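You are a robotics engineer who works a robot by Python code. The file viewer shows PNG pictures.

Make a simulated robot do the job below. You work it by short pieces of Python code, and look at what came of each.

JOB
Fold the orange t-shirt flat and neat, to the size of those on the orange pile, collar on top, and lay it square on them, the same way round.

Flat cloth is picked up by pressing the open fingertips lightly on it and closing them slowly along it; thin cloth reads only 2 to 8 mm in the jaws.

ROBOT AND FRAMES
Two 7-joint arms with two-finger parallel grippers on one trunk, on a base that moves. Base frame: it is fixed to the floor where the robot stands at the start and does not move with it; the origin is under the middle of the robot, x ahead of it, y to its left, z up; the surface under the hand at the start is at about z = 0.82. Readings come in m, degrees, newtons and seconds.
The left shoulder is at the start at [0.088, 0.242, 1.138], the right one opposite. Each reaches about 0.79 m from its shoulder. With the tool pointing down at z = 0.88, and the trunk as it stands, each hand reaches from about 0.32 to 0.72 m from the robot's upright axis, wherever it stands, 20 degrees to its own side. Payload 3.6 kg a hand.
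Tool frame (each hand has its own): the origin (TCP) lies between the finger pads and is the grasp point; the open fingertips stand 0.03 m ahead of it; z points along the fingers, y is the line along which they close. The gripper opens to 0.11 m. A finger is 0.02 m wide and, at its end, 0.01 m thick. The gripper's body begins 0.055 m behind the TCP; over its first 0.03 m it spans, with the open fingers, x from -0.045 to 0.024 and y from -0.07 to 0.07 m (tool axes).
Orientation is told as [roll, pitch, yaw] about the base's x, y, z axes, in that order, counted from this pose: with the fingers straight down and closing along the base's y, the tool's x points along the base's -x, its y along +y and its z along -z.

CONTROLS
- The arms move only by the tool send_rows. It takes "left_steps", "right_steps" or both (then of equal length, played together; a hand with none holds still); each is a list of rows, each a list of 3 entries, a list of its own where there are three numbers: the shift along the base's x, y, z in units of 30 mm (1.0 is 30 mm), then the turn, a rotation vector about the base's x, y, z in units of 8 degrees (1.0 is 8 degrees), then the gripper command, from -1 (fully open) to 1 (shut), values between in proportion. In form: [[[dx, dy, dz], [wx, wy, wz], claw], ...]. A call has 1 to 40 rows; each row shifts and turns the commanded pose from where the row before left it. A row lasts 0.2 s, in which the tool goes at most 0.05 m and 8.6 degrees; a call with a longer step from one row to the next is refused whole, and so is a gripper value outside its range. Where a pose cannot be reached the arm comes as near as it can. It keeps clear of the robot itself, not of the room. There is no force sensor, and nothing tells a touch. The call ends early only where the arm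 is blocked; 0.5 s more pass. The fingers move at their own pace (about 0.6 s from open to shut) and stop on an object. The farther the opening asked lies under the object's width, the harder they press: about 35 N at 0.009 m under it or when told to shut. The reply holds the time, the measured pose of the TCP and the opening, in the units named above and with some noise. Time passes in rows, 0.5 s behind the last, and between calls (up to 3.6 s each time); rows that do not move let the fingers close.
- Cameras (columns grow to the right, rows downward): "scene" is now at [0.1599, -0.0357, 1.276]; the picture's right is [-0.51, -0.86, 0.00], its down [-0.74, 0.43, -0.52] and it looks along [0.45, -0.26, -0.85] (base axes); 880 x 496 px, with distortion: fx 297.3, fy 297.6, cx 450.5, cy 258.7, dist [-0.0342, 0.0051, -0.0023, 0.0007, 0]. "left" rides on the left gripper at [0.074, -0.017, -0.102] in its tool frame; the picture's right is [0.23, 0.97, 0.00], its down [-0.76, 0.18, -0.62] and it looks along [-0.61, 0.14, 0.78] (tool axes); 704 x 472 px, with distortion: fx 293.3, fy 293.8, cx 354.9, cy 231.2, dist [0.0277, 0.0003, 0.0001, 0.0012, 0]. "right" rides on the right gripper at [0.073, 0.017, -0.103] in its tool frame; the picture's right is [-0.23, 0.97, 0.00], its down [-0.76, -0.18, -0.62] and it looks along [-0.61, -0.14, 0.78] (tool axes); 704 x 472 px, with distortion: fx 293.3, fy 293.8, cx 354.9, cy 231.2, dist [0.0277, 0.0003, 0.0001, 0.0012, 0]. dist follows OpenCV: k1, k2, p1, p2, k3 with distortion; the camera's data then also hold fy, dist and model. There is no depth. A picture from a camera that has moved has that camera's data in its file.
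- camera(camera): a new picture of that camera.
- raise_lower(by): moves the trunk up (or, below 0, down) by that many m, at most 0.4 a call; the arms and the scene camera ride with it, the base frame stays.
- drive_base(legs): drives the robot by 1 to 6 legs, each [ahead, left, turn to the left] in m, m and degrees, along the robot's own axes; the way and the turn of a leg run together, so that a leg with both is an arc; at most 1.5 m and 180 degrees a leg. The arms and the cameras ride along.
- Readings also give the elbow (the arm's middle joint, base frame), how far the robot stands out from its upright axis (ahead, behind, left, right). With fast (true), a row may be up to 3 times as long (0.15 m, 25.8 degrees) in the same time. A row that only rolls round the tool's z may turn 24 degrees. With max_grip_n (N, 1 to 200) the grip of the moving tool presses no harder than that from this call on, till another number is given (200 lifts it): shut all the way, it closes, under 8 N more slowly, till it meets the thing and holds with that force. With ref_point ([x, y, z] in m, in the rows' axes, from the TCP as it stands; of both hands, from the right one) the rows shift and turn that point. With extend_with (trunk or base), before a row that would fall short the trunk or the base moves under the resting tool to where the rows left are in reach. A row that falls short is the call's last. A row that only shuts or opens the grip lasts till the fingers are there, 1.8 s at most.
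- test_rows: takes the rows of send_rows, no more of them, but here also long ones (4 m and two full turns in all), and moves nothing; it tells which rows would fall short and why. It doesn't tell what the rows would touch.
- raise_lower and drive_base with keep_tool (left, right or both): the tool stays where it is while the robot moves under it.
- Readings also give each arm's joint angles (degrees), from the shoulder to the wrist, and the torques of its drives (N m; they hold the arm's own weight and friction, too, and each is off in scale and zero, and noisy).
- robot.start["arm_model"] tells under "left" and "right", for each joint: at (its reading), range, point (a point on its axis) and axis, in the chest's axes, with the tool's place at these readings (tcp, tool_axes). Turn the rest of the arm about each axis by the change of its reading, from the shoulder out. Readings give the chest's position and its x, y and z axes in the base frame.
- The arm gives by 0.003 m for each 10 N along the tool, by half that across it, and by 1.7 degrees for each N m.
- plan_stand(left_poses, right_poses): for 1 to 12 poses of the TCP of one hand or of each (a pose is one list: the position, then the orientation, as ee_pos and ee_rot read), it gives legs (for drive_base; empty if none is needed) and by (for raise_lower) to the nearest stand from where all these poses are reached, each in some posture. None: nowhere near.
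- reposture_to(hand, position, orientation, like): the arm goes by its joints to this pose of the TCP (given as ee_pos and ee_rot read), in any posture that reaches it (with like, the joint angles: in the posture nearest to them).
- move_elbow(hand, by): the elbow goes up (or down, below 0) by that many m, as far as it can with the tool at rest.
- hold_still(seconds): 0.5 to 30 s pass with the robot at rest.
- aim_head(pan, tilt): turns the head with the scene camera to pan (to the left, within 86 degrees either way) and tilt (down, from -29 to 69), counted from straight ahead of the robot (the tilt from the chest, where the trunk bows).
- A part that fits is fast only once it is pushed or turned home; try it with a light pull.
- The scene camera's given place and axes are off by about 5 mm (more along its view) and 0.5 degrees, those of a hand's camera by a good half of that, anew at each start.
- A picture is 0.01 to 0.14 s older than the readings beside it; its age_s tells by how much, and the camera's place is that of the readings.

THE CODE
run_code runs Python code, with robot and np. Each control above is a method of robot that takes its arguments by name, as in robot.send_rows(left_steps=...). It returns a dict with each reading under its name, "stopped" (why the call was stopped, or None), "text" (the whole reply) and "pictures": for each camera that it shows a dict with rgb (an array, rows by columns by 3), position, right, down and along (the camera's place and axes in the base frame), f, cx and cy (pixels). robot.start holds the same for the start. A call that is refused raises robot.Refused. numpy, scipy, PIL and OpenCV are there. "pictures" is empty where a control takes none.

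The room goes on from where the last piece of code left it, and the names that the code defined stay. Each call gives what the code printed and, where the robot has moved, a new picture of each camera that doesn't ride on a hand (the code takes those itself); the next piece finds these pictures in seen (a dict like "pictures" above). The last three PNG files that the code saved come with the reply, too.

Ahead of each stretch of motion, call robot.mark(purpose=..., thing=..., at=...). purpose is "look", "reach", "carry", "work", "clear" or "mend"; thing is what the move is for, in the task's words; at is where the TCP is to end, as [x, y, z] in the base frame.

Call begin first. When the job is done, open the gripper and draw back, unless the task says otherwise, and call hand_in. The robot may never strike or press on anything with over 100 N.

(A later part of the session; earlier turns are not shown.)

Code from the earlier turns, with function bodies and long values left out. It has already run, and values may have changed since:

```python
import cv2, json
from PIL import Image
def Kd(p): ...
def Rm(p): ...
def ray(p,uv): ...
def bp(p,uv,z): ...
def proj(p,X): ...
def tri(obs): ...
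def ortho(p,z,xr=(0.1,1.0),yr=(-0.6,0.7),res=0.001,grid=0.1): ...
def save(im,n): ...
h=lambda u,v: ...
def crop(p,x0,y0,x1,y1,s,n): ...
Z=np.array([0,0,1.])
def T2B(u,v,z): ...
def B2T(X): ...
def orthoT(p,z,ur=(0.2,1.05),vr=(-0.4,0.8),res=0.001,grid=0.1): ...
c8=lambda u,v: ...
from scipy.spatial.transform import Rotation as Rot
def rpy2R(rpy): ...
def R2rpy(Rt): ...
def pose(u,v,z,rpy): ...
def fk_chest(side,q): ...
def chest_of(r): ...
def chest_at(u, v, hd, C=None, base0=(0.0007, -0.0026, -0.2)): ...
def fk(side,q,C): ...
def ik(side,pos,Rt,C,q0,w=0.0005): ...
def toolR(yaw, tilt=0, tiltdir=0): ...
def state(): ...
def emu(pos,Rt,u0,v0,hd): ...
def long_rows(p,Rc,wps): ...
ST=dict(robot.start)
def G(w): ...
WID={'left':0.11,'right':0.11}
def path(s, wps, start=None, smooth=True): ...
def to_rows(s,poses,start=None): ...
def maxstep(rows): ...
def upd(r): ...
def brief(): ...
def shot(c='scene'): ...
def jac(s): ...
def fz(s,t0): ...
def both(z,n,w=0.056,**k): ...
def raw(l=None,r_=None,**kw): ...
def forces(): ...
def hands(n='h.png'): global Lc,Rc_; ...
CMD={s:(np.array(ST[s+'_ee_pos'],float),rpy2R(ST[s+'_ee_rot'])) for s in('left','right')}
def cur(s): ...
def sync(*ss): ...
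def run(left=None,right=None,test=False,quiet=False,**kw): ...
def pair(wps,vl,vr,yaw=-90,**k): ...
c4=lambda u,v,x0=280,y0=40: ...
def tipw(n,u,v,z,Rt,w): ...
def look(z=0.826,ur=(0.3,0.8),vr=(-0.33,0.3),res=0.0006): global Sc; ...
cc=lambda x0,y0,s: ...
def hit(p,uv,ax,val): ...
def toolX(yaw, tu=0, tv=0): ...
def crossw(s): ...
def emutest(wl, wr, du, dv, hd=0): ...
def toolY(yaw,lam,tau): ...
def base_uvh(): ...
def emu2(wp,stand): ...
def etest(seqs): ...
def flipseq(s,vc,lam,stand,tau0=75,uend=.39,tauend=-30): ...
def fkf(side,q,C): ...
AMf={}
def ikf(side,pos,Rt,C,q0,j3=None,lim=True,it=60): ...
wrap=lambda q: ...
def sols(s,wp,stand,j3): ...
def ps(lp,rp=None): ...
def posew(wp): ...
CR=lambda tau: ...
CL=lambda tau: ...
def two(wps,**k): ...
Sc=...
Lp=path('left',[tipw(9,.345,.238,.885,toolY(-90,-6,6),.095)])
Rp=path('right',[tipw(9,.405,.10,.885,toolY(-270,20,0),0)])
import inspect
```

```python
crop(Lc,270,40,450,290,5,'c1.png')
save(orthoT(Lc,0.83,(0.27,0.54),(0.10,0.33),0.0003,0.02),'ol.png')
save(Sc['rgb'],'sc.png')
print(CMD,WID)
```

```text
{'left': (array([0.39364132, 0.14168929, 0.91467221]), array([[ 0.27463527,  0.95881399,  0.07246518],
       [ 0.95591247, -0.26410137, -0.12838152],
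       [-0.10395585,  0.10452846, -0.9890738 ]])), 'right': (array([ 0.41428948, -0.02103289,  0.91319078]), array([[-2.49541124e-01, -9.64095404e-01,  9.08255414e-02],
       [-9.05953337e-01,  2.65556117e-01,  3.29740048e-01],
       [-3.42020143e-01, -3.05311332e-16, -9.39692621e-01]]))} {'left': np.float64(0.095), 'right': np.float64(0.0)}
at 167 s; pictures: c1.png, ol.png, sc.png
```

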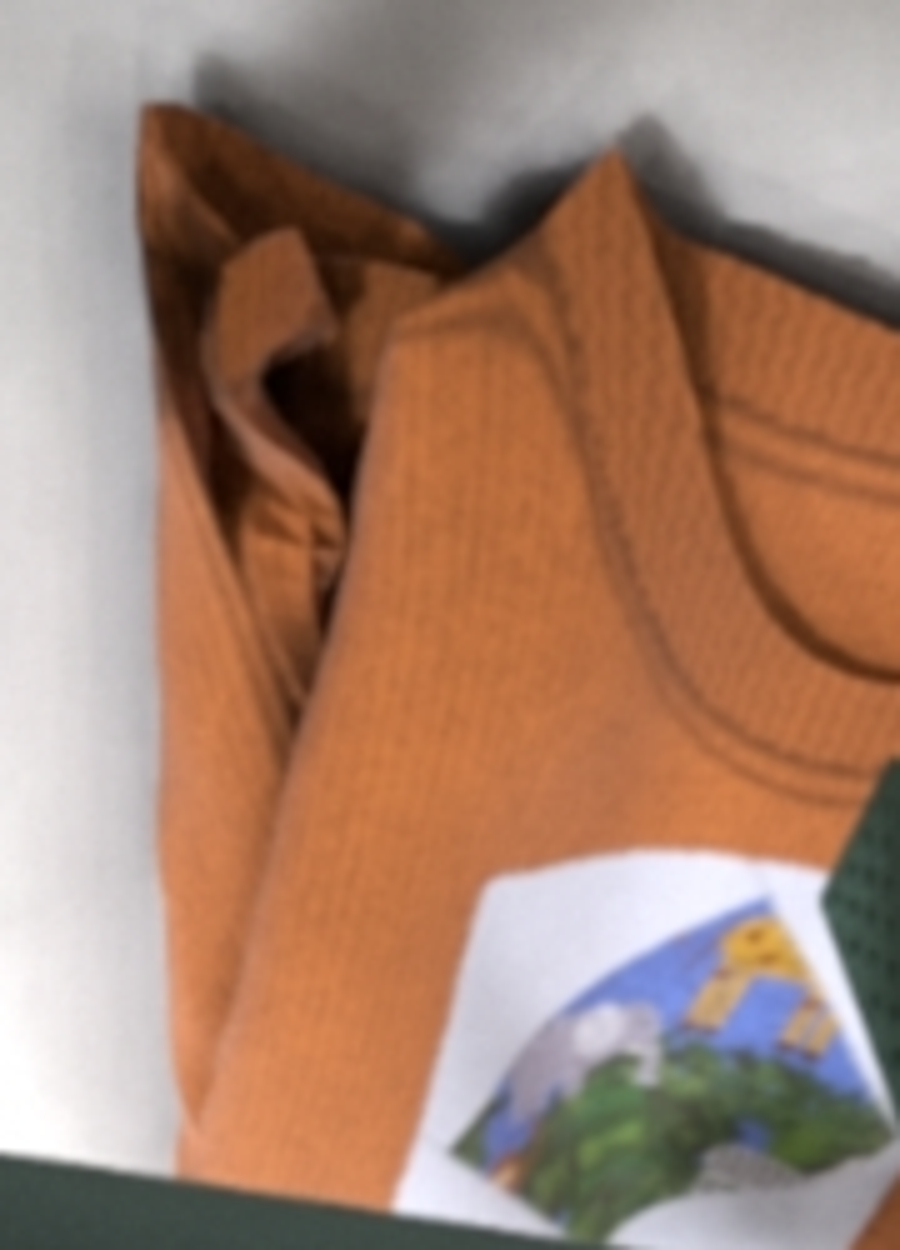

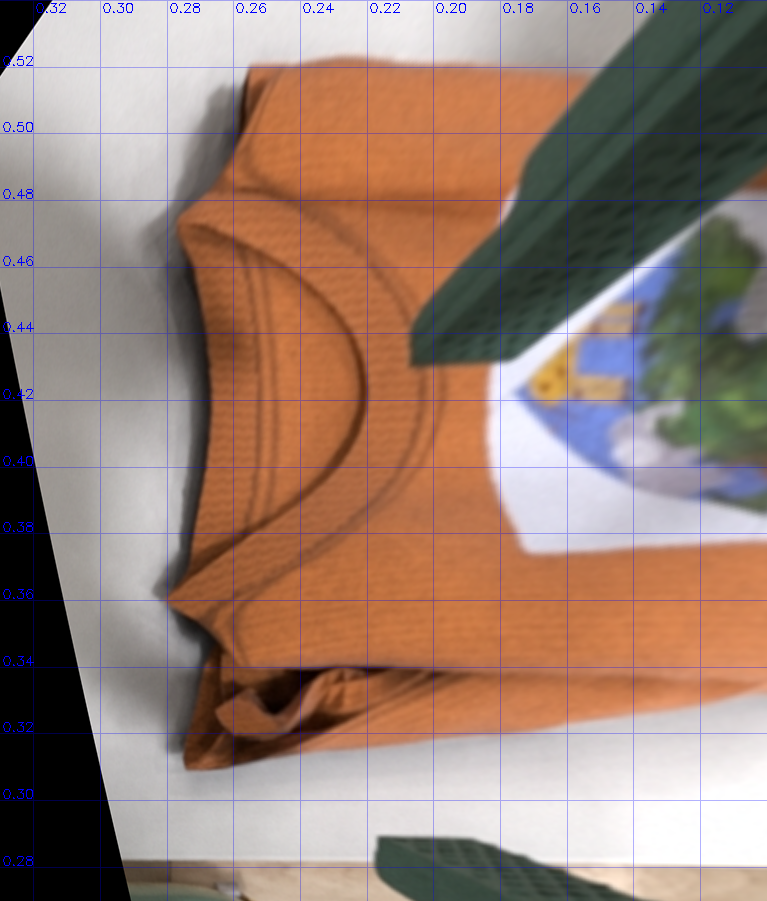

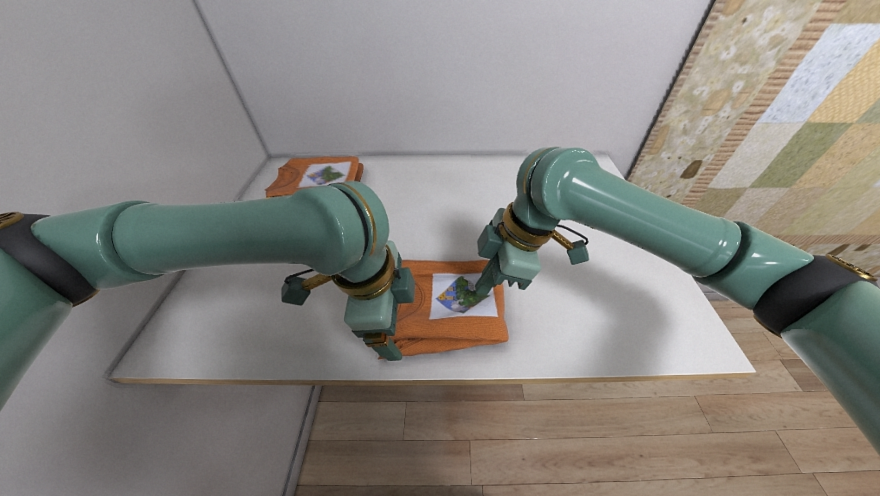

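```python
def strad(n,un,zn,uf,zf,v,lam=-6):
    w=np.hypot(uf-un,zf-zn);t=np.degrees(np.arctan2(zf-zn,uf-un))
    return tipw(n,(un+uf)/2,v,(zn+zf)/2,toolY(-90,lam,t),w)
T0={s:np.array(ST[s+'_joint torques']) for s in('left','right')}
Lp=path('left',[strad(3,0.299,0.846,0.405,0.854,0.243),strad(6,0.299,0.8245,0.405,0.833,0.243)])
Rp=path('right',[tipw(3,0.408,0.10,0.855,toolY(-270,20,0),0),tipw(6,0.41,0.10,0.836,toolY(-270,20,0),0)])
if run(Lp,Rp,test=True):
    robot.mark(purpose='mend',thing='orange t-shirt: jutting hem corner',at=Lp[-1][0].tolist())
    run(Lp,Rp);forces()
    hands();crop(Lc,200,20,520,300,3,'c1.png')
```

```text
{'left_steps': (0.0155, 0.69), 'right_steps': (0.0128, 0.0)} every row is in reach
left uvz [0.3492 0.2462 0.8581] rpy [4.8, -5.9, -105.9] w 0.1061 q [81.4, 34.6, -86.2, 119.3, 100.2, -102.7, 26.7] elb [0.279 0.55  1.049]
right uvz [0.4102 0.0901 0.8645] rpy [0.2, -19.9, 74.5] w 0.0 q [71.2, 30.2, -68.9, 102.0, 104.6, -98.1, 4.2] elb [ 0.261 -0.221  1.007]
t 168.8 stopped None
[([0.3492, 0.2462, 0.8581], 1.4, 0.1061), ([0.4102, 0.0901, 0.8645], 2.3, 0.0)] 168.8
at 169 s; pictures: scene, h.png, c1.png
```

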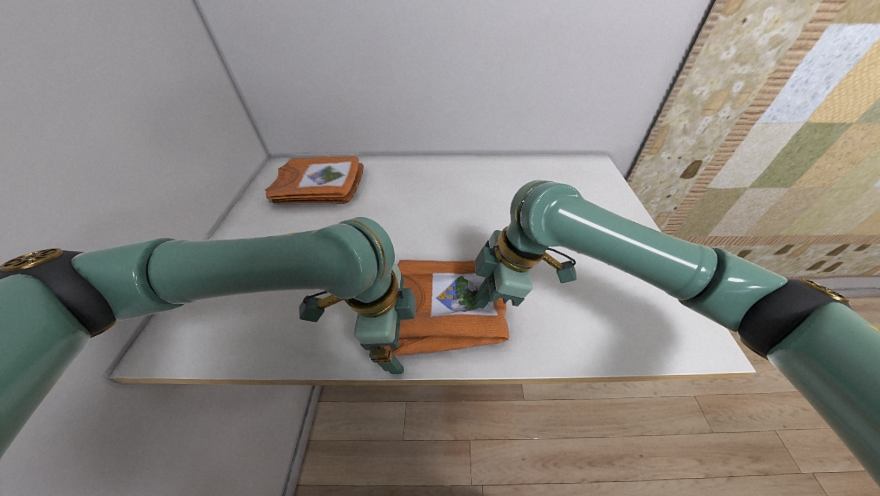

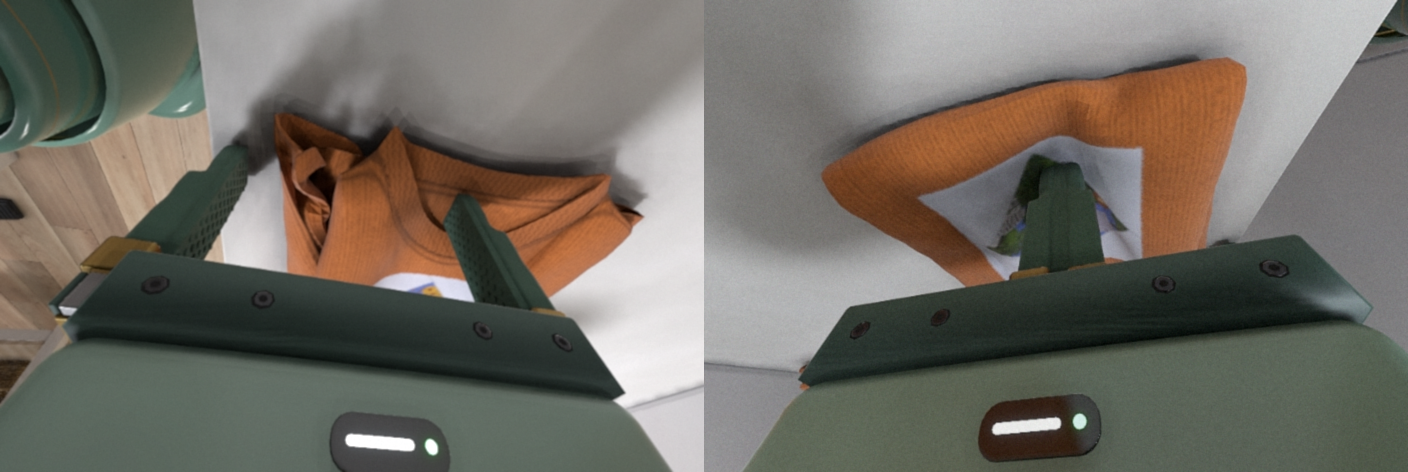

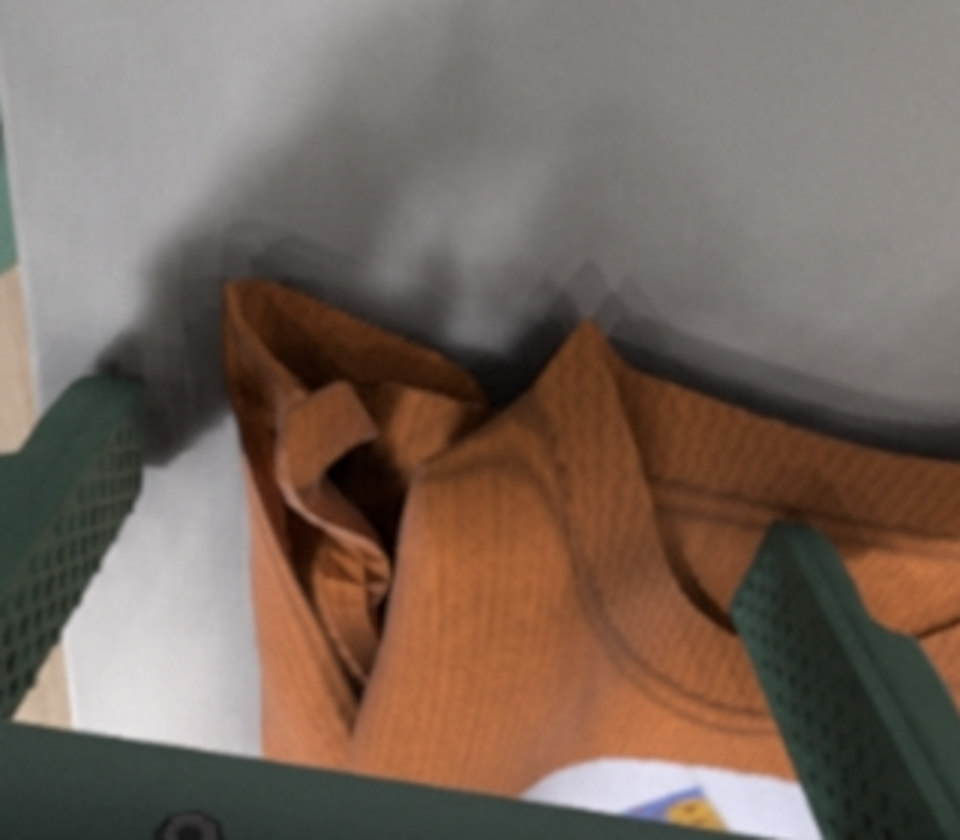

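```python
Lp=path('left',[strad(1,0.299,0.8245,0.405,0.8295,0.243),strad(2,0.303,0.8243,0.405,0.8285,0.243),strad(9,0.340,0.8275,0.405,0.8285,0.243)],smooth=False)
Rp=path('right',[tipw(2,0.41,0.10,0.833,toolY(-270,20,0),0),tipw(9,0.41,0.10,0.833,toolY(-270,20,0),0)],smooth=False)
if run(Lp,Rp,test=True):
    robot.mark(purpose='mend',thing='orange t-shirt: jutting hem corner',at=Lp[-1][0].tolist())
    run(Lp,Rp);forces()
    look(0.835,(0.25,0.60),(0.0,0.35),0.0005);crop(Lc,200,20,520,300,3,'c1.png')
```

```text
{'left_steps': (0.0028, 1.88), 'right_steps': (0.0015, 0.0)} every row is in reach
left uvz [0.372  0.2455 0.8572] rpy [1.3, -5.8, -105.5] w 0.0646 q [81.9, 33.0, -84.9, 111.9, 105.0, -102.4, 20.6] elb [0.284 0.542 1.051]
right uvz [0.4102 0.0898 0.8624] rpy [0.2, -19.9, 74.5] w 0.0 q [70.9, 30.2, -68.9, 101.9, 104.3, -97.9, 4.0] elb [ 0.261 -0.221  1.006]
t 170.9 stopped None
[([0.372, 0.2455, 0.8572], -0.0, 0.0646), ([0.4102, 0.0898, 0.8624], 4.6, 0.0)] 170.9
at 171 s; pictures: scene, h.png, os.png, c1.png
```

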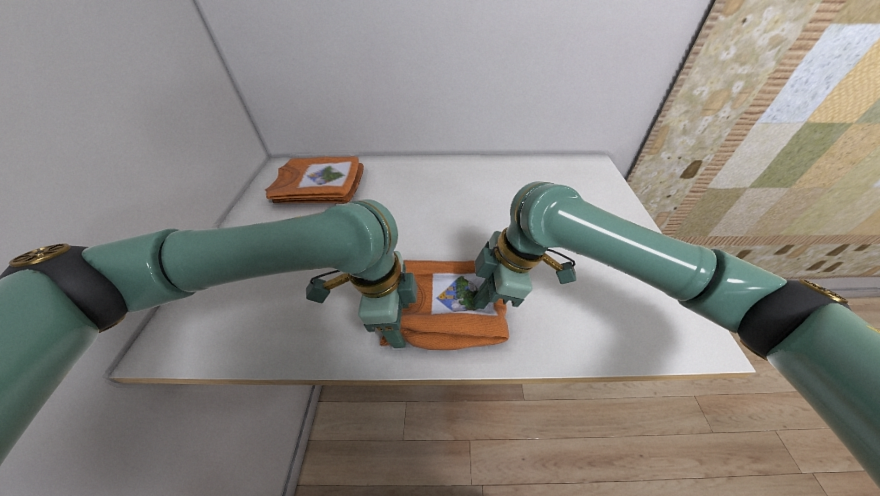

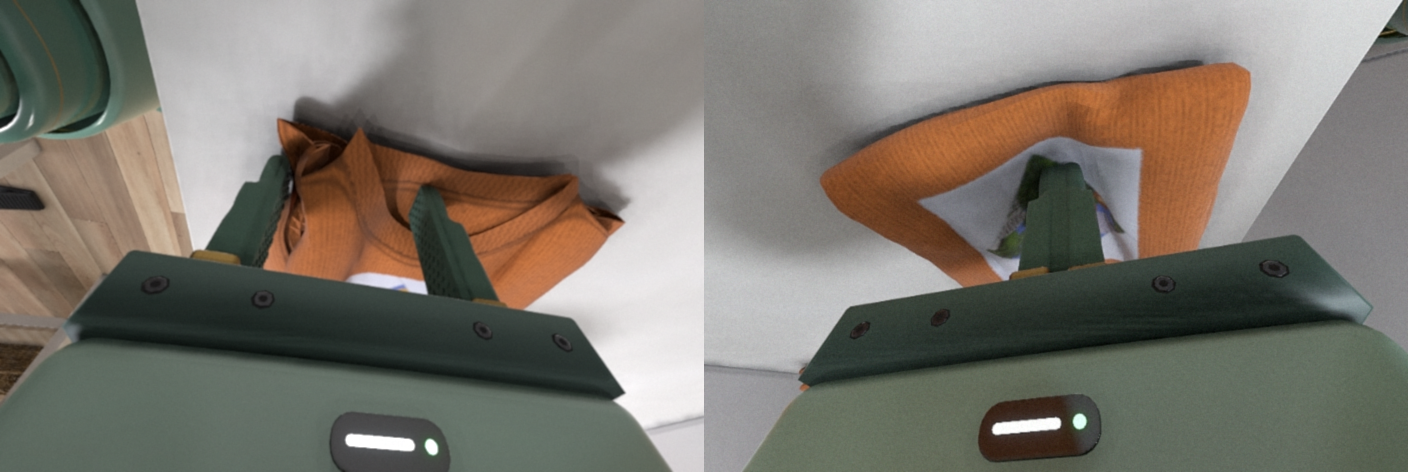

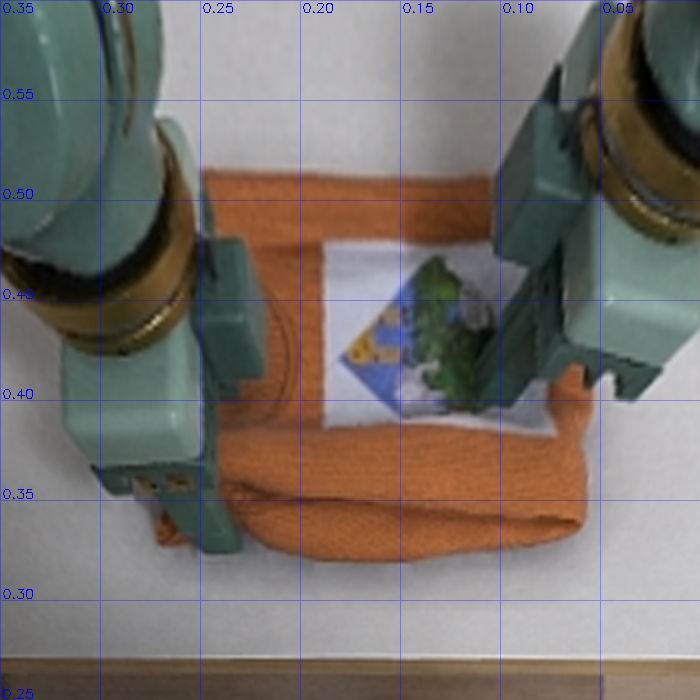

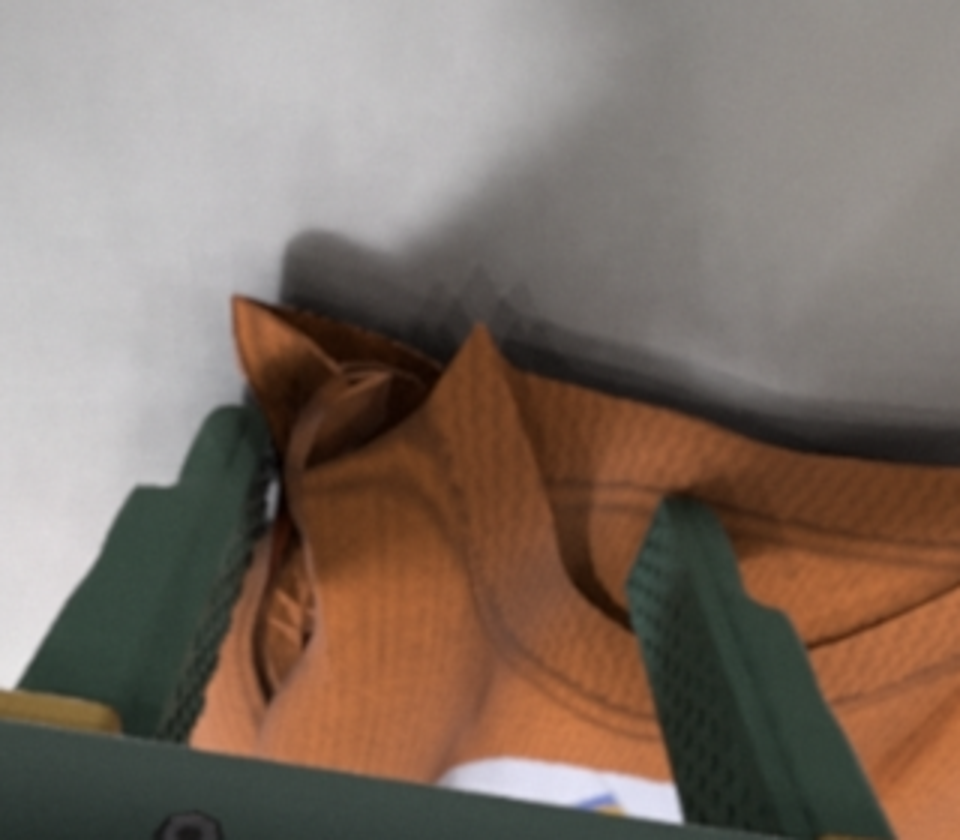

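```python
Lpush=Lc;Spush=Sc
Lp=path('left',[strad(3,0.322,0.835,0.405,0.838,0.243),tipw(6,0.345,0.24,0.875,toolY(-90,-8,10),0.10),tipw(9,0.335,0.235,0.895,toolY(-90,-10,25),0.11)])
RA=toolY(-270,20,0)
Rp=path('right',[tipw(2,0.412,0.10,0.856,RA,0),tipw(5,0.45,0.105,0.858,RA,0.052),tipw(7,0.452,0.105,0.842,RA,0.052),tipw(9,0.452,0.105,0.8335,RA,0.052)])
if run(Lp,Rp,test=True):
    robot.mark(purpose='mend',thing='orange t-shirt: jutting hem corner',at=Lp[-1][0].tolist())
    run(Lp,Rp);forces()
    look(0.835,(0.25,0.60),(0.0,0.35),0.0005);crop(Lc,240,0,560,280,3,'c1.png')
```

```text
{'left_steps': (0.0176, 6.16), 'right_steps': (0.0177, 0.0)} every row is in reach
left uvz [0.3232 0.2405 0.921 ] rpy [25.3, -9.1, -109.6] w 0.1096 q [86.1, 36.8, -87.0, 139.7, 86.8, -109.8, 44.8] elb [0.28  0.56  1.071]
right uvz [0.4519 0.0952 0.8634] rpy [-0.3, -20.0, 74.5] w 0.052 q [73.1, 25.7, -67.9, 91.0, 105.1, -98.0, -2.2] elb [ 0.274 -0.198  1.011]
t 173.8 stopped None
[([0.3232, 0.2405, 0.921], 4.8, 0.1096), ([0.4519, 0.0952, 0.8634], 5.1, 0.052)] 173.8
at 174 s; pictures: scene, h.png, os.png, c1.png
```

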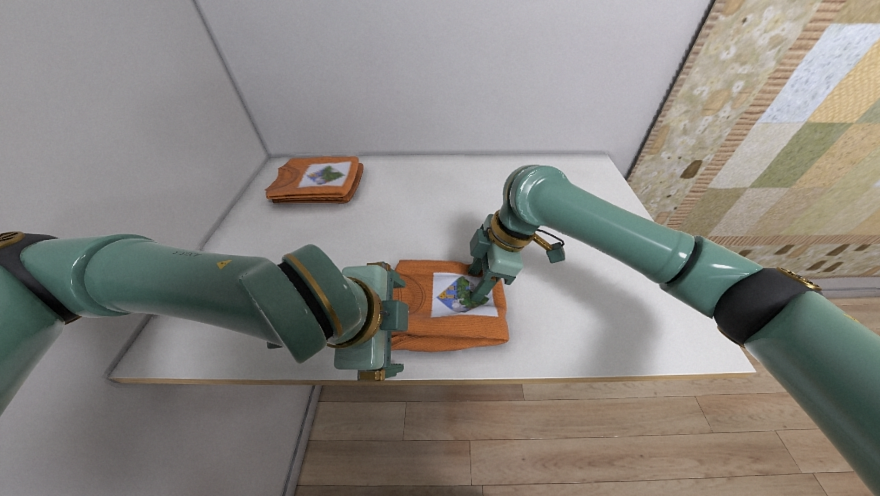

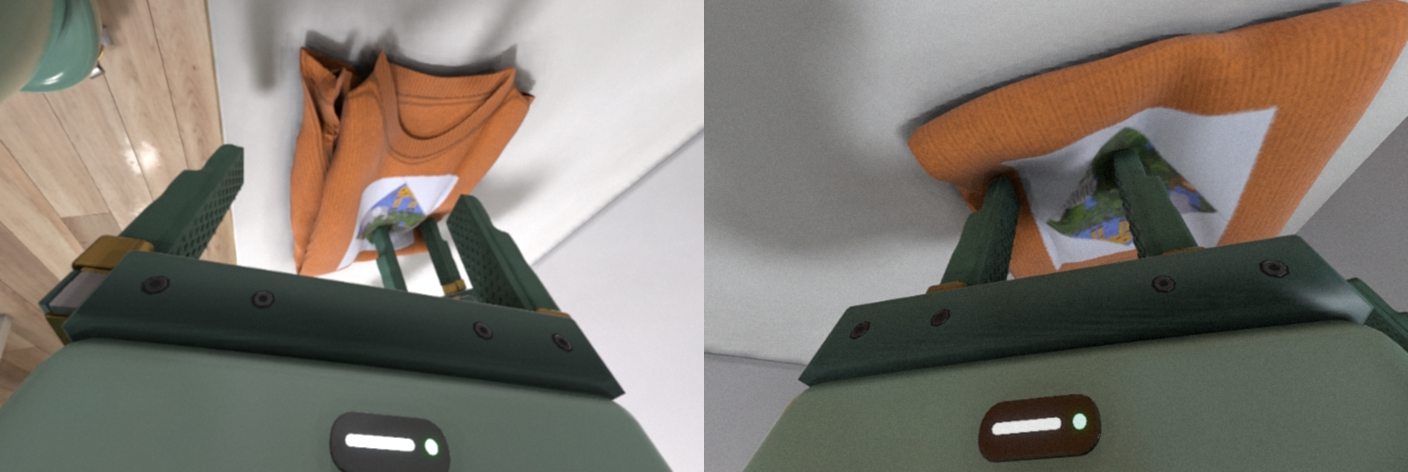

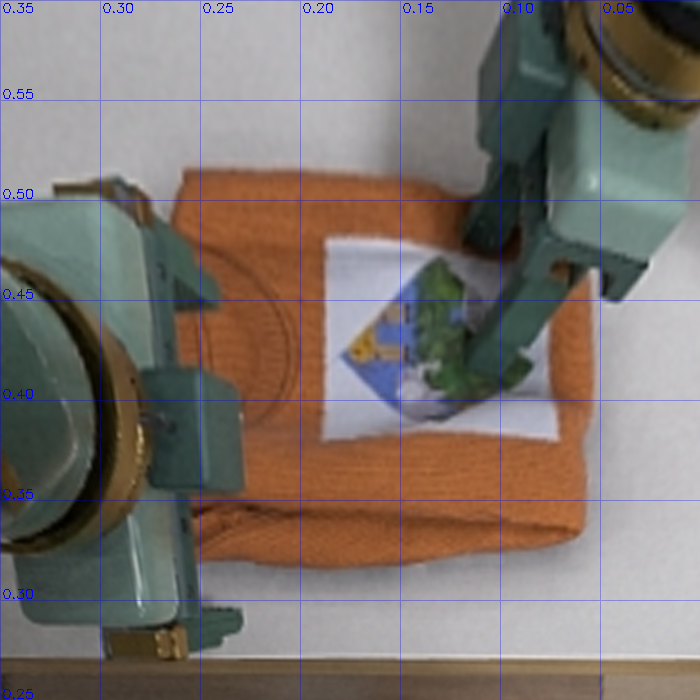

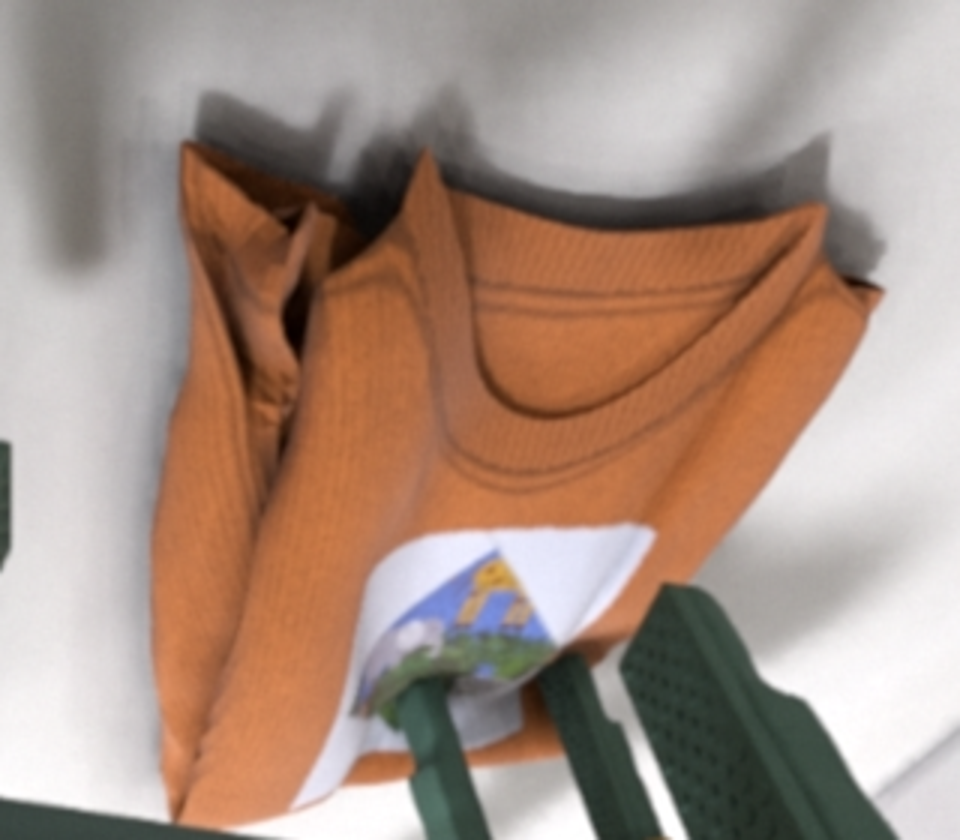

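```python
L25=Lc;S25=Sc
im=Image.fromarray(Lc['rgb'][30:280,280:400]).resize((120*5,250*5),Image.LANCZOS)
a=np.array(im).astype(float);a=(255*(a/255)**0.7).astype(np.uint8);save(a,'c1.png')
save(orthoT(Lc,0.835,(0.28,0.54),(0.03,0.31),0.0003,0.02),'ol.png')
crop(Sc,380,250,520,365,7,'c2.png')
print(B2T(Lc['position']),B2T(Sc['position']))
```

```text
[0.27003985 0.33234339 0.9926    ] [0.10736655 0.15736186 1.2901    ]
at 174 s; pictures: c1.png, ol.png, c2.png
```

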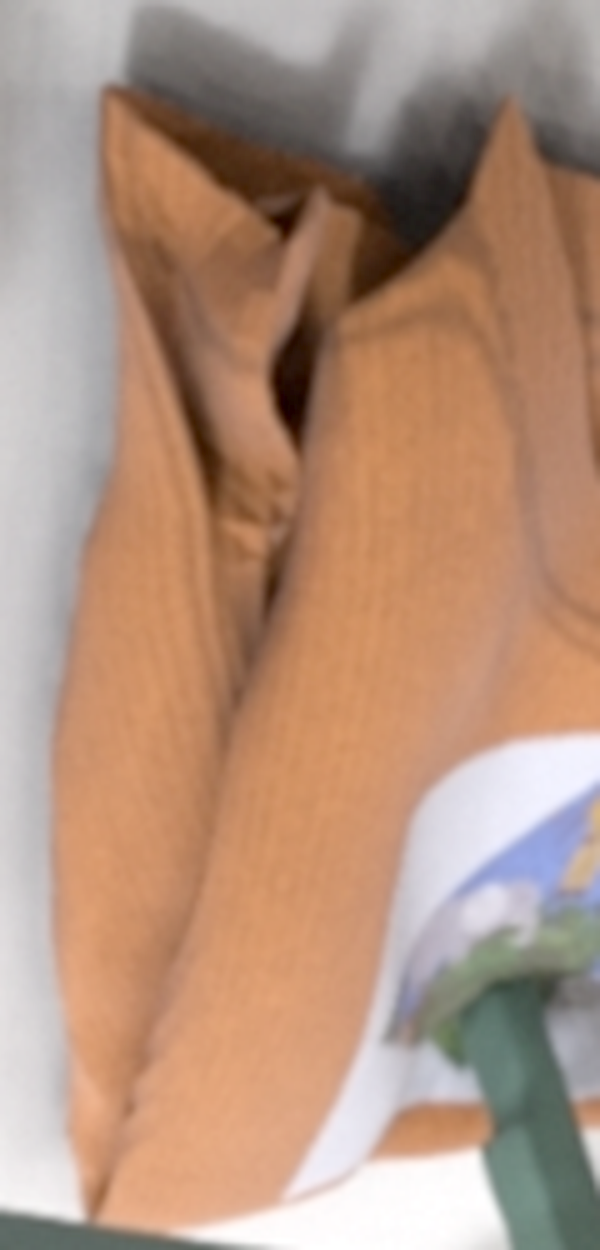

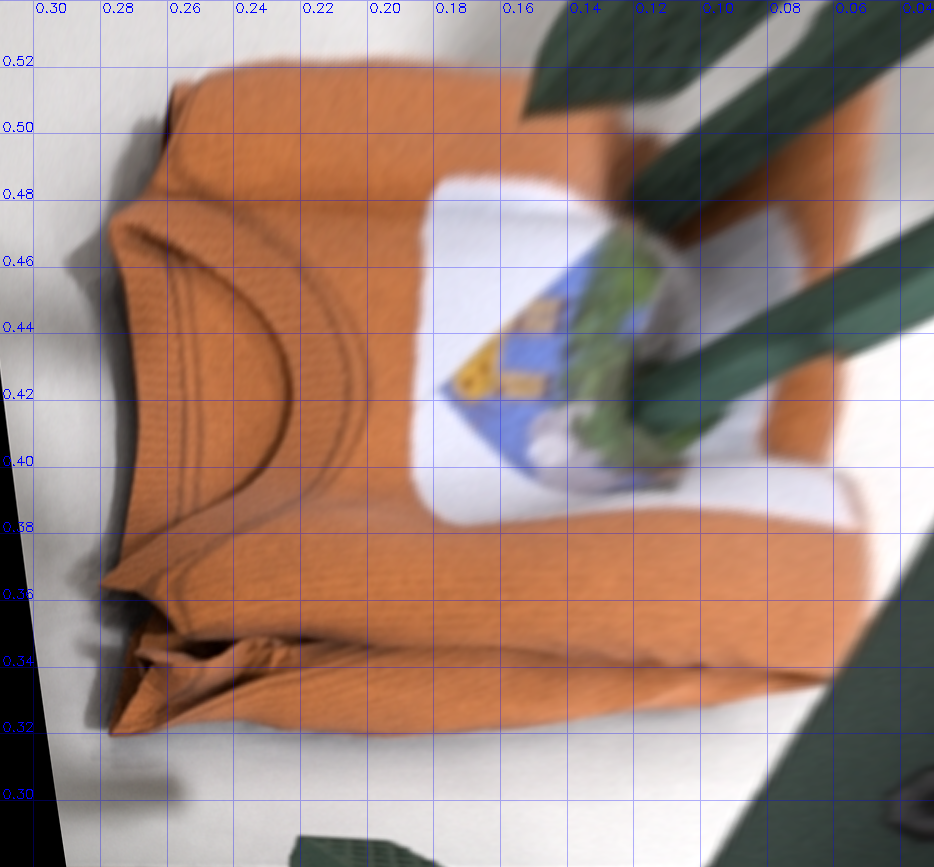

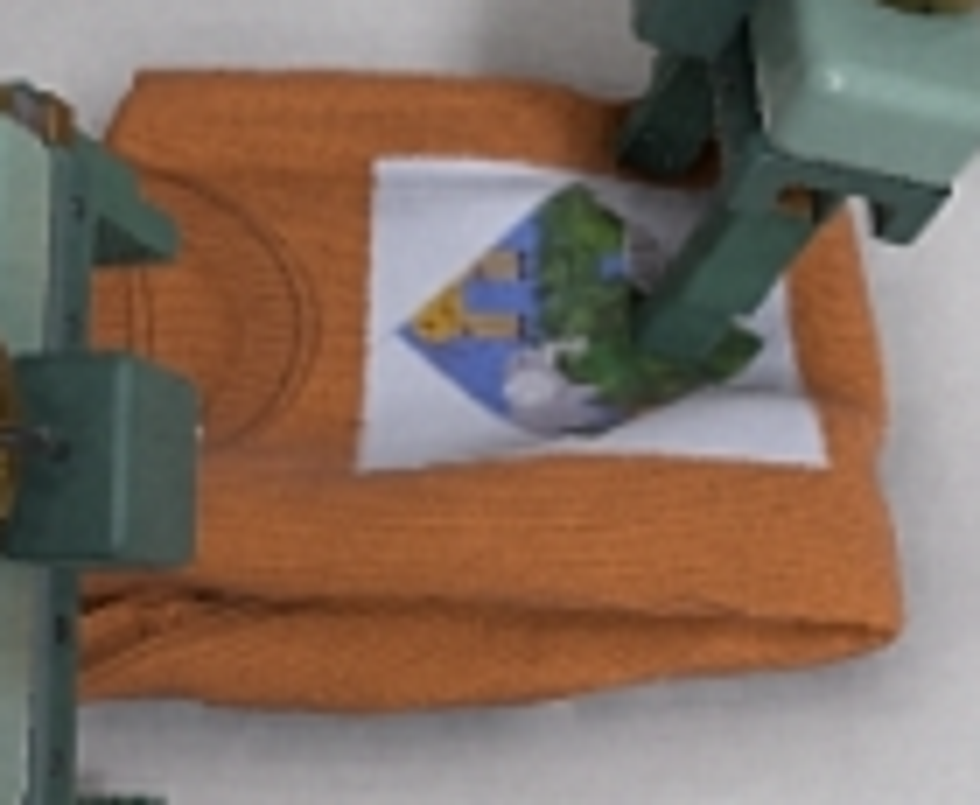

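```python
def RzT(a): return Rot.from_euler('z',a,degrees=True).as_matrix()
def LE(lam,psi): return RzT(psi)@toolY(-90,lam,0)
print(B2T(LE(-62,20)[:,2]).round(2),B2T(LE(-62,20)[:,0]).round(2),B2T(LE(-62,20)[:,1]).round(2))
print([k for k in ST if 'chest' in k], AMf['left']['rg'])
Cn=chest_at(*base_uvh())
q=np.array(ST['left_joint angles'])
for lam,psi in[(-62,20),(-62,0),(-62,35)]:
  for tp in[(0.32,0.31,0.86),(0.34,0.25,0.837),(0.39,0.255,0.837)]:
    w=tipw(0,*tp,LE(lam,psi),0)
    qq,e,el=ikf('left',w[1],w[2],Cn,q)
    print(lam,psi,tp,qq.round(0),round(e,4),el.round(3))
Lp=path('left',[tipw(5,0.325,0.30,0.905,LE(-38,35),0.07),tipw(11,0.322,0.305,0.862,LE(-62,20),0.03)])
run(Lp,test=True)
```

```text
[ 0.3  -0.83 -0.47] [-0.16  0.44 -0.88] [0.94 0.34 0.  ]
['chest position', 'chest axes'] [[ -66.  170.]
 [ -23.  147.]
 [-147.  147.]
 [   2.  144.]
 [-164.  164.]
 [-164.  164.]
 [-172.  172.]]
-62 20 (0.32, 0.31, 0.86) [ 52.  78. -76. 130. 118. -18. -56.] 0.0001 [0.084 0.699 1.074]
-62 20 (0.34, 0.25, 0.837) [ 56.  65. -82. 126.  80. -16. -18.] 0.0001 [0.134 0.669 1.03 ]
-62 20 (0.39, 0.255, 0.837) [ 57.  61. -76. 116. 102. -22. -36.] 0.0 [0.151 0.656 1.019]
-62 0 (0.32, 0.31, 0.86) [ 52.  71. -68. 116. 143. -49. -69.] 0.0 [0.111 0.685 1.05 ]
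-62 0 (0.34, 0.25, 0.837) [ 53.  59. -69. 113. 130. -46. -59.] 0.0 [0.149 0.651 1.008]
-62 0 (0.39, 0.255, 0.837) [ 55.  53. -66. 101. 135. -54. -60.] 0.0 [0.173 0.632 0.997]
-62 35 (0.32, 0.31, 0.86) [ 34.  79. -64. 138.  25. -16.  38.] 0.0002 [0.065 0.7   1.063]
-62 35 (0.34, 0.25, 0.837) [ 38.  63. -67. 134.  25. -28.  40.] 0.0 [0.104 0.664 0.995]
-62 35 (0.39, 0.255, 0.837) [ 45.  60. -68. 125.  41. -25.  27.] 0.0 [0.128 0.655 0.995]
{'left_steps': (0.0214, 12.18)} left hand would fall short: row 4, 5 (row 4: joint 4 at its end (1 is at the shoulder); short by 0.02 m and 12.0 degrees; another posture of the arm reaches the last pose; with extend_with the robot looks for a place from which the rows are in reach)
at 174 s; pictures: scene
```

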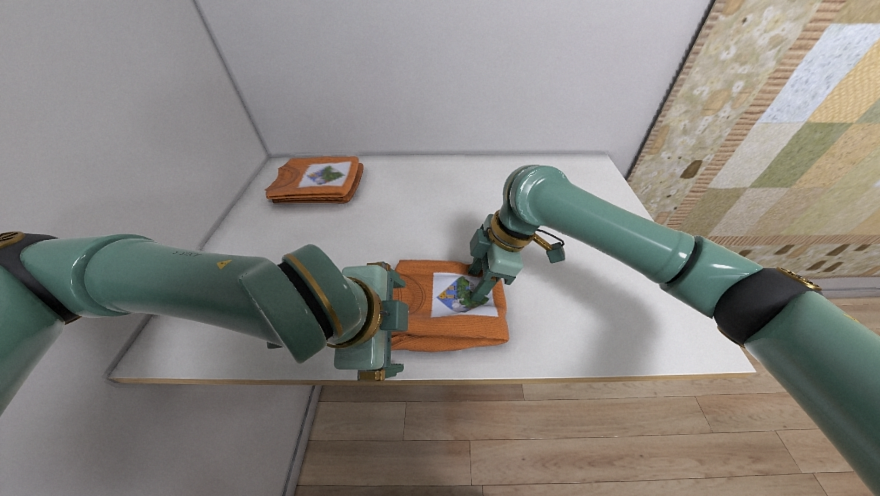

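```python
def spat(n,u,v,z,tau,lam=-14,w=0.11,th=0.005):
    # (u,v,z): middle of the lower finger's tip
    R=toolY(-90,lam,tau);y=R[:,1];y=y if y[2]>0 else -y
    p=T2B(u,v,z)+y*(w/2+th)-0.03*R[:,2]
    return (n,p,R,w)
print(B2T(spat(0,0.32,0.245,0.835,78)[1]),base_uvh())
for u0 in(-0.17,-0.19,-0.21):
    st=(u0,0.159,-0.6)
    Lc0=(0,*CMD['left'],0.11);Rc0=(0,*CMD['right'],0.052)
    print(u0,etest({'left':[(Lc0,st),(spat(0,0.30,0.245,0.865,50),st),(spat(0,0.305,0.245,0.855,76),st),(spat(0,0.39,0.245,0.833,76),st),(spat(0,0.395,0.30,0.835,76),st)],'right':[(Rc0,st)]*5}))
    C_=chest_at(*st)
    for w in[spat(0,0.305,0.245,0.855,76),spat(0,0.395,0.30,0.835,76)]:
        qq,e,el=ikf('left',w[1],w[2],C_,np.array(ST['left_joint angles']));print(qq.round(0),round(e,4),el.round(3))
    qq,e,el=ikf('right',*CMD['right'],C_,np.array(ST['right_joint angles']));print('R',qq.round(0),round(e,4),el.round(3))
```

```text
[0.30400193 0.25225766 0.89974093] (np.float64(-0.07504014682791067), np.float64(0.15908449441741834), np.float64(-0.6000000000000014))
-0.17 every row is in reach
[  75.   41. -107.  137.    7. -104.   42.] 0.0 [0.148 0.58  1.019]
[ 69.  50. -93. 122.  -4. -71.  29.] 0.0001 [0.111 0.618 1.018]
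R [ 79.  12. -64.  56. 106. -99. -23.] 0.0 [ 0.208 -0.126  1.033]
-0.19 every row is in reach
[  75.   41. -104.  133.    7.  -98.   39.] 0.0 [0.127 0.582 1.02 ]
[ 69.  49. -90. 118.  -4. -67.  27.] 0.0001 [0.096 0.613 1.016]
R [ 81.   8. -63.  46. 106. -98. -29.] 0.0 [ 0.194 -0.102  1.043]
-0.21 every row is in reach
[  75.   41. -101.  130.    6.  -93.   37.] 0.0 [0.107 0.582 1.021]
[ 69.  47. -88. 114.  -3. -63.  24.] 0.0001 [0.081 0.607 1.014]
R [ 84.   1. -61.  29. 105. -97. -38.] 0.0001 [ 0.18  -0.066  1.063]
at 174 s; pictures: scene
```

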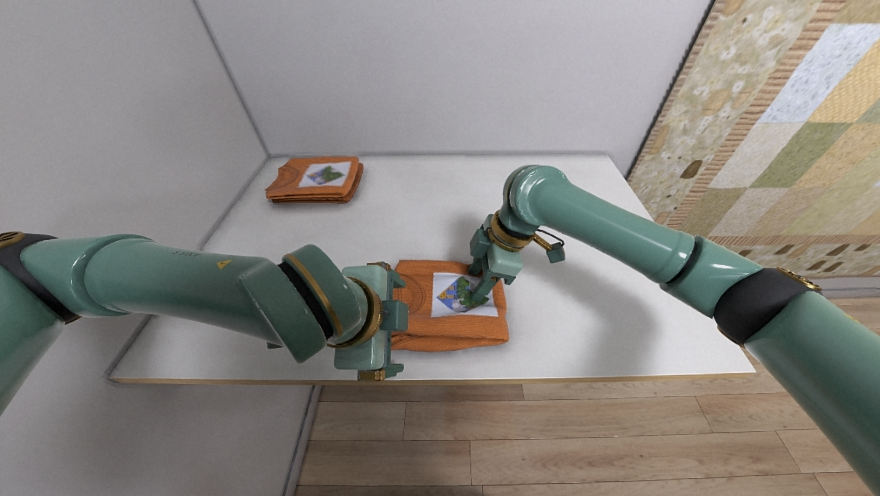

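```python
robot.mark(purpose='mend',thing='orange t-shirt: jutting hem corner',at=spat(0,0.305,0.243,0.852,78,-8)[1].tolist())
r=robot.drive_base(legs=[[-0.105,0,0]],keep_tool='both');upd(r);print(r['stopped'],base_uvh());brief()
print({s:(B2T(CMD[s][0])-B2T(ST[s+'_ee_pos'])).round(4) for s in CMD})
sync()
Lp=path('left',[spat(4,0.292,0.243,0.862,50,-9),spat(9,0.303,0.243,0.852,78,-8)])
if run(Lp,test=True):
    run(Lp)
    look(0.835,(0.25,0.60),(0.0,0.35),0.0005);crop(Lc,150,20,470,300,3,'c1.png')
```

```text
None (np.float64(-0.17405785172117572), np.float64(0.16157931258118785), np.float64(-0.9000000000000021))
left uvz [0.3258 0.2393 0.9214] rpy [25.5, -8.9, -109.7] w 0.1096 q [84.9, 35.1, -80.9, 118.6, 85.3, -99.2, 21.2] elb [0.182 0.553 1.067]
right uvz [0.4534 0.0945 0.864 ] rpy [-0.3, -19.9, 74.5] w 0.052 q [79.7, 10.6, -63.5, 53.2, 106.2, -98.7, -24.5] elb [ 0.204 -0.118  1.037]
t 176.7 stopped None
{'left': array([-0.0033,  0.0009,  0.0004]), 'right': array([-0.0014,  0.0002, -0.0023])}
{'left_steps': (0.0068, 8.19)} every row is in reach
left uvz [0.2863 0.247  0.9163] rpy [78.0, -1.6, -113.4] w 0.1096 q [68.3, 36.0, -101.7, 133.8, 9.6, -114.5, 42.9] elb [0.142 0.559 0.988]
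right uvz [0.4542 0.0945 0.8647] rpy [-0.2, -19.9, 74.4] w 0.052 q [79.8, 10.5, -63.5, 53.0, 106.4, -98.9, -24.4] elb [ 0.203 -0.117  1.038]
t 178.7 stopped None
at 179 s; pictures: scene, h.png, os.png, c1.png
```

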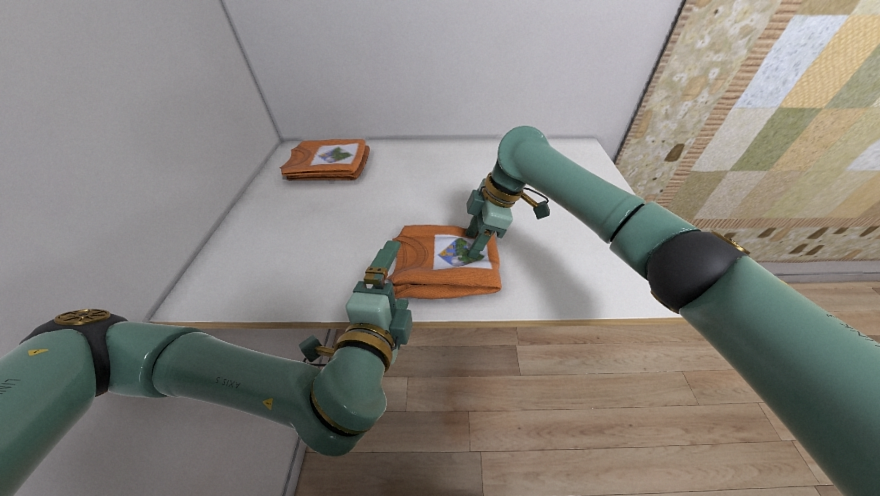

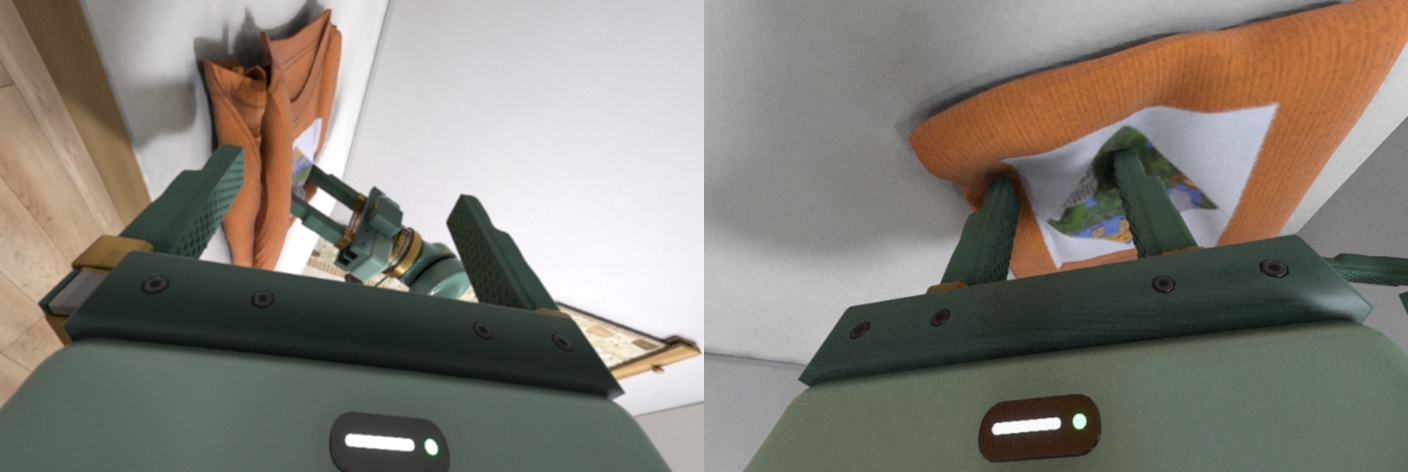

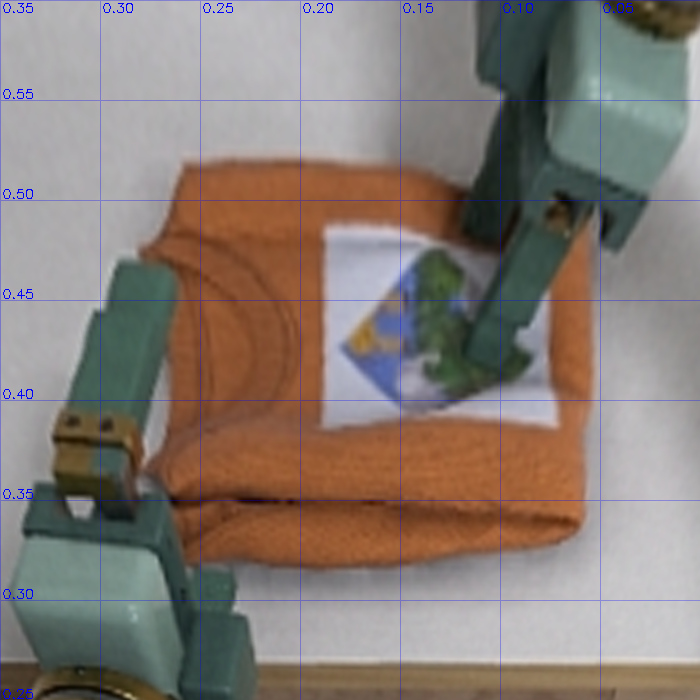

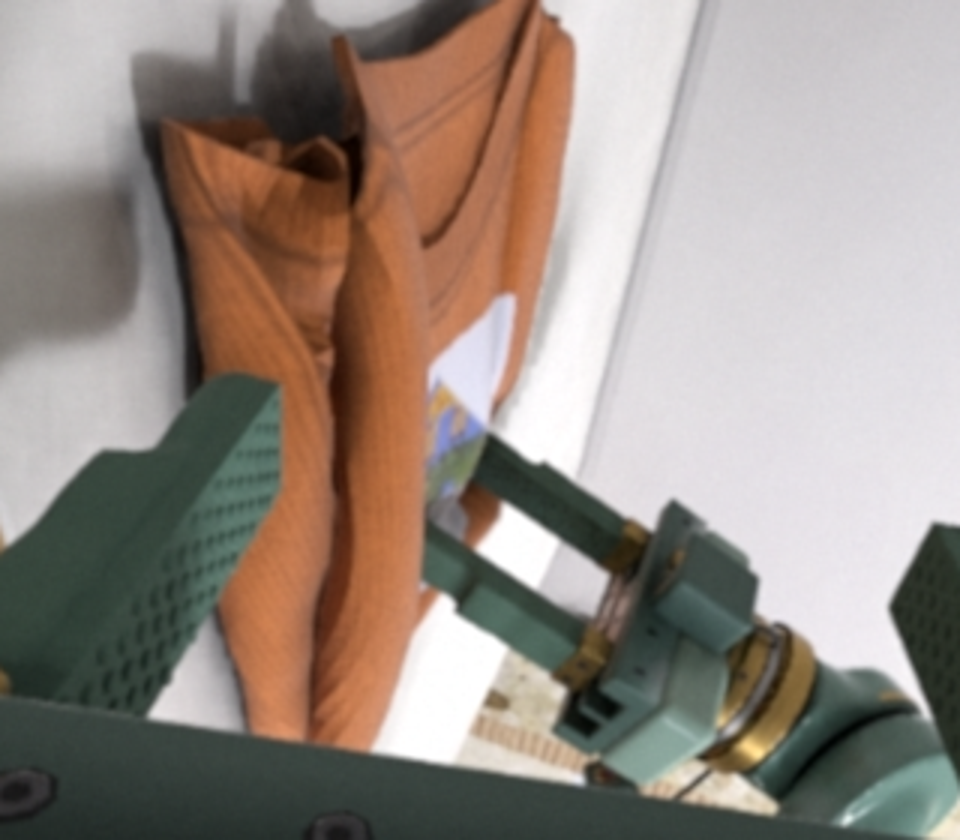

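```python
L78=Lc
def vview(p,target,f=1500,W=1100,H=600,gamma=0.8):
    o=np.array(p['position']);d=T2B(*target)-o;d/=np.linalg.norm(d);rt=np.cross(d,Z);rt/=np.linalg.norm(rt);dn=np.cross(d,rt)
    xs,ys=np.meshgrid(np.arange(W)-W/2,np.arange(H)-H/2)
    P=o+0.2*(d+xs.ravel()[:,None]/f*rt+ys.ravel()[:,None]/f*dn)
    uv=proj(p,P).astype(np.float32)
    im=cv2.remap(p['rgb'],uv[:,0].reshape(H,W),uv[:,1].reshape(H,W),cv2.INTER_LANCZOS4)
    im=(255*(im/255.)**gamma).astype(np.uint8)
    return im,(lambda x,y:proj(p,(o+0.2*(d+(x-W/2)/f*rt+(y-H/2)/f*dn))[None])[0])
im,f78=vview(Lc,(0.35,0.21,0.84));save(im,'c1.png')
a=cc(280,30,5);b=cc(150,20,3)
for n,p1,p2 in[('hem corner',(105,88),(163,120)),('collar tip',(512,95),(338,35)),('shoulder',(338,320),(355,207)),('ruffle top',(322,188),(325,138)),('seam wrinkle',(285,500),(328,340))]:
    X,e=tri([(L25,a(*p1)),(L78,b(*p2))]);print(n,B2T(X).round(4),e)
print(B2T(Lc['position']))
```

```text
hem corner [0.3217 0.2759 0.8284] [np.float64(0.0011), np.float64(0.0011)]
collar tip [0.3649 0.2815 0.8351] [np.float64(0.0009), np.float64(0.0009)]
shoulder [0.3429 0.2631 0.8488] [np.float64(0.001), np.float64(0.001)]
ruffle top [0.34   0.2742 0.8447] [np.float64(0.0007), np.float64(0.0007)]
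seam wrinkle [0.3435 0.2364 0.8428] [np.float64(0.0004), np.float64(0.0004)]
[0.19329735 0.33568389 0.9178    ]
at 179 s; pictures: c1.png
```

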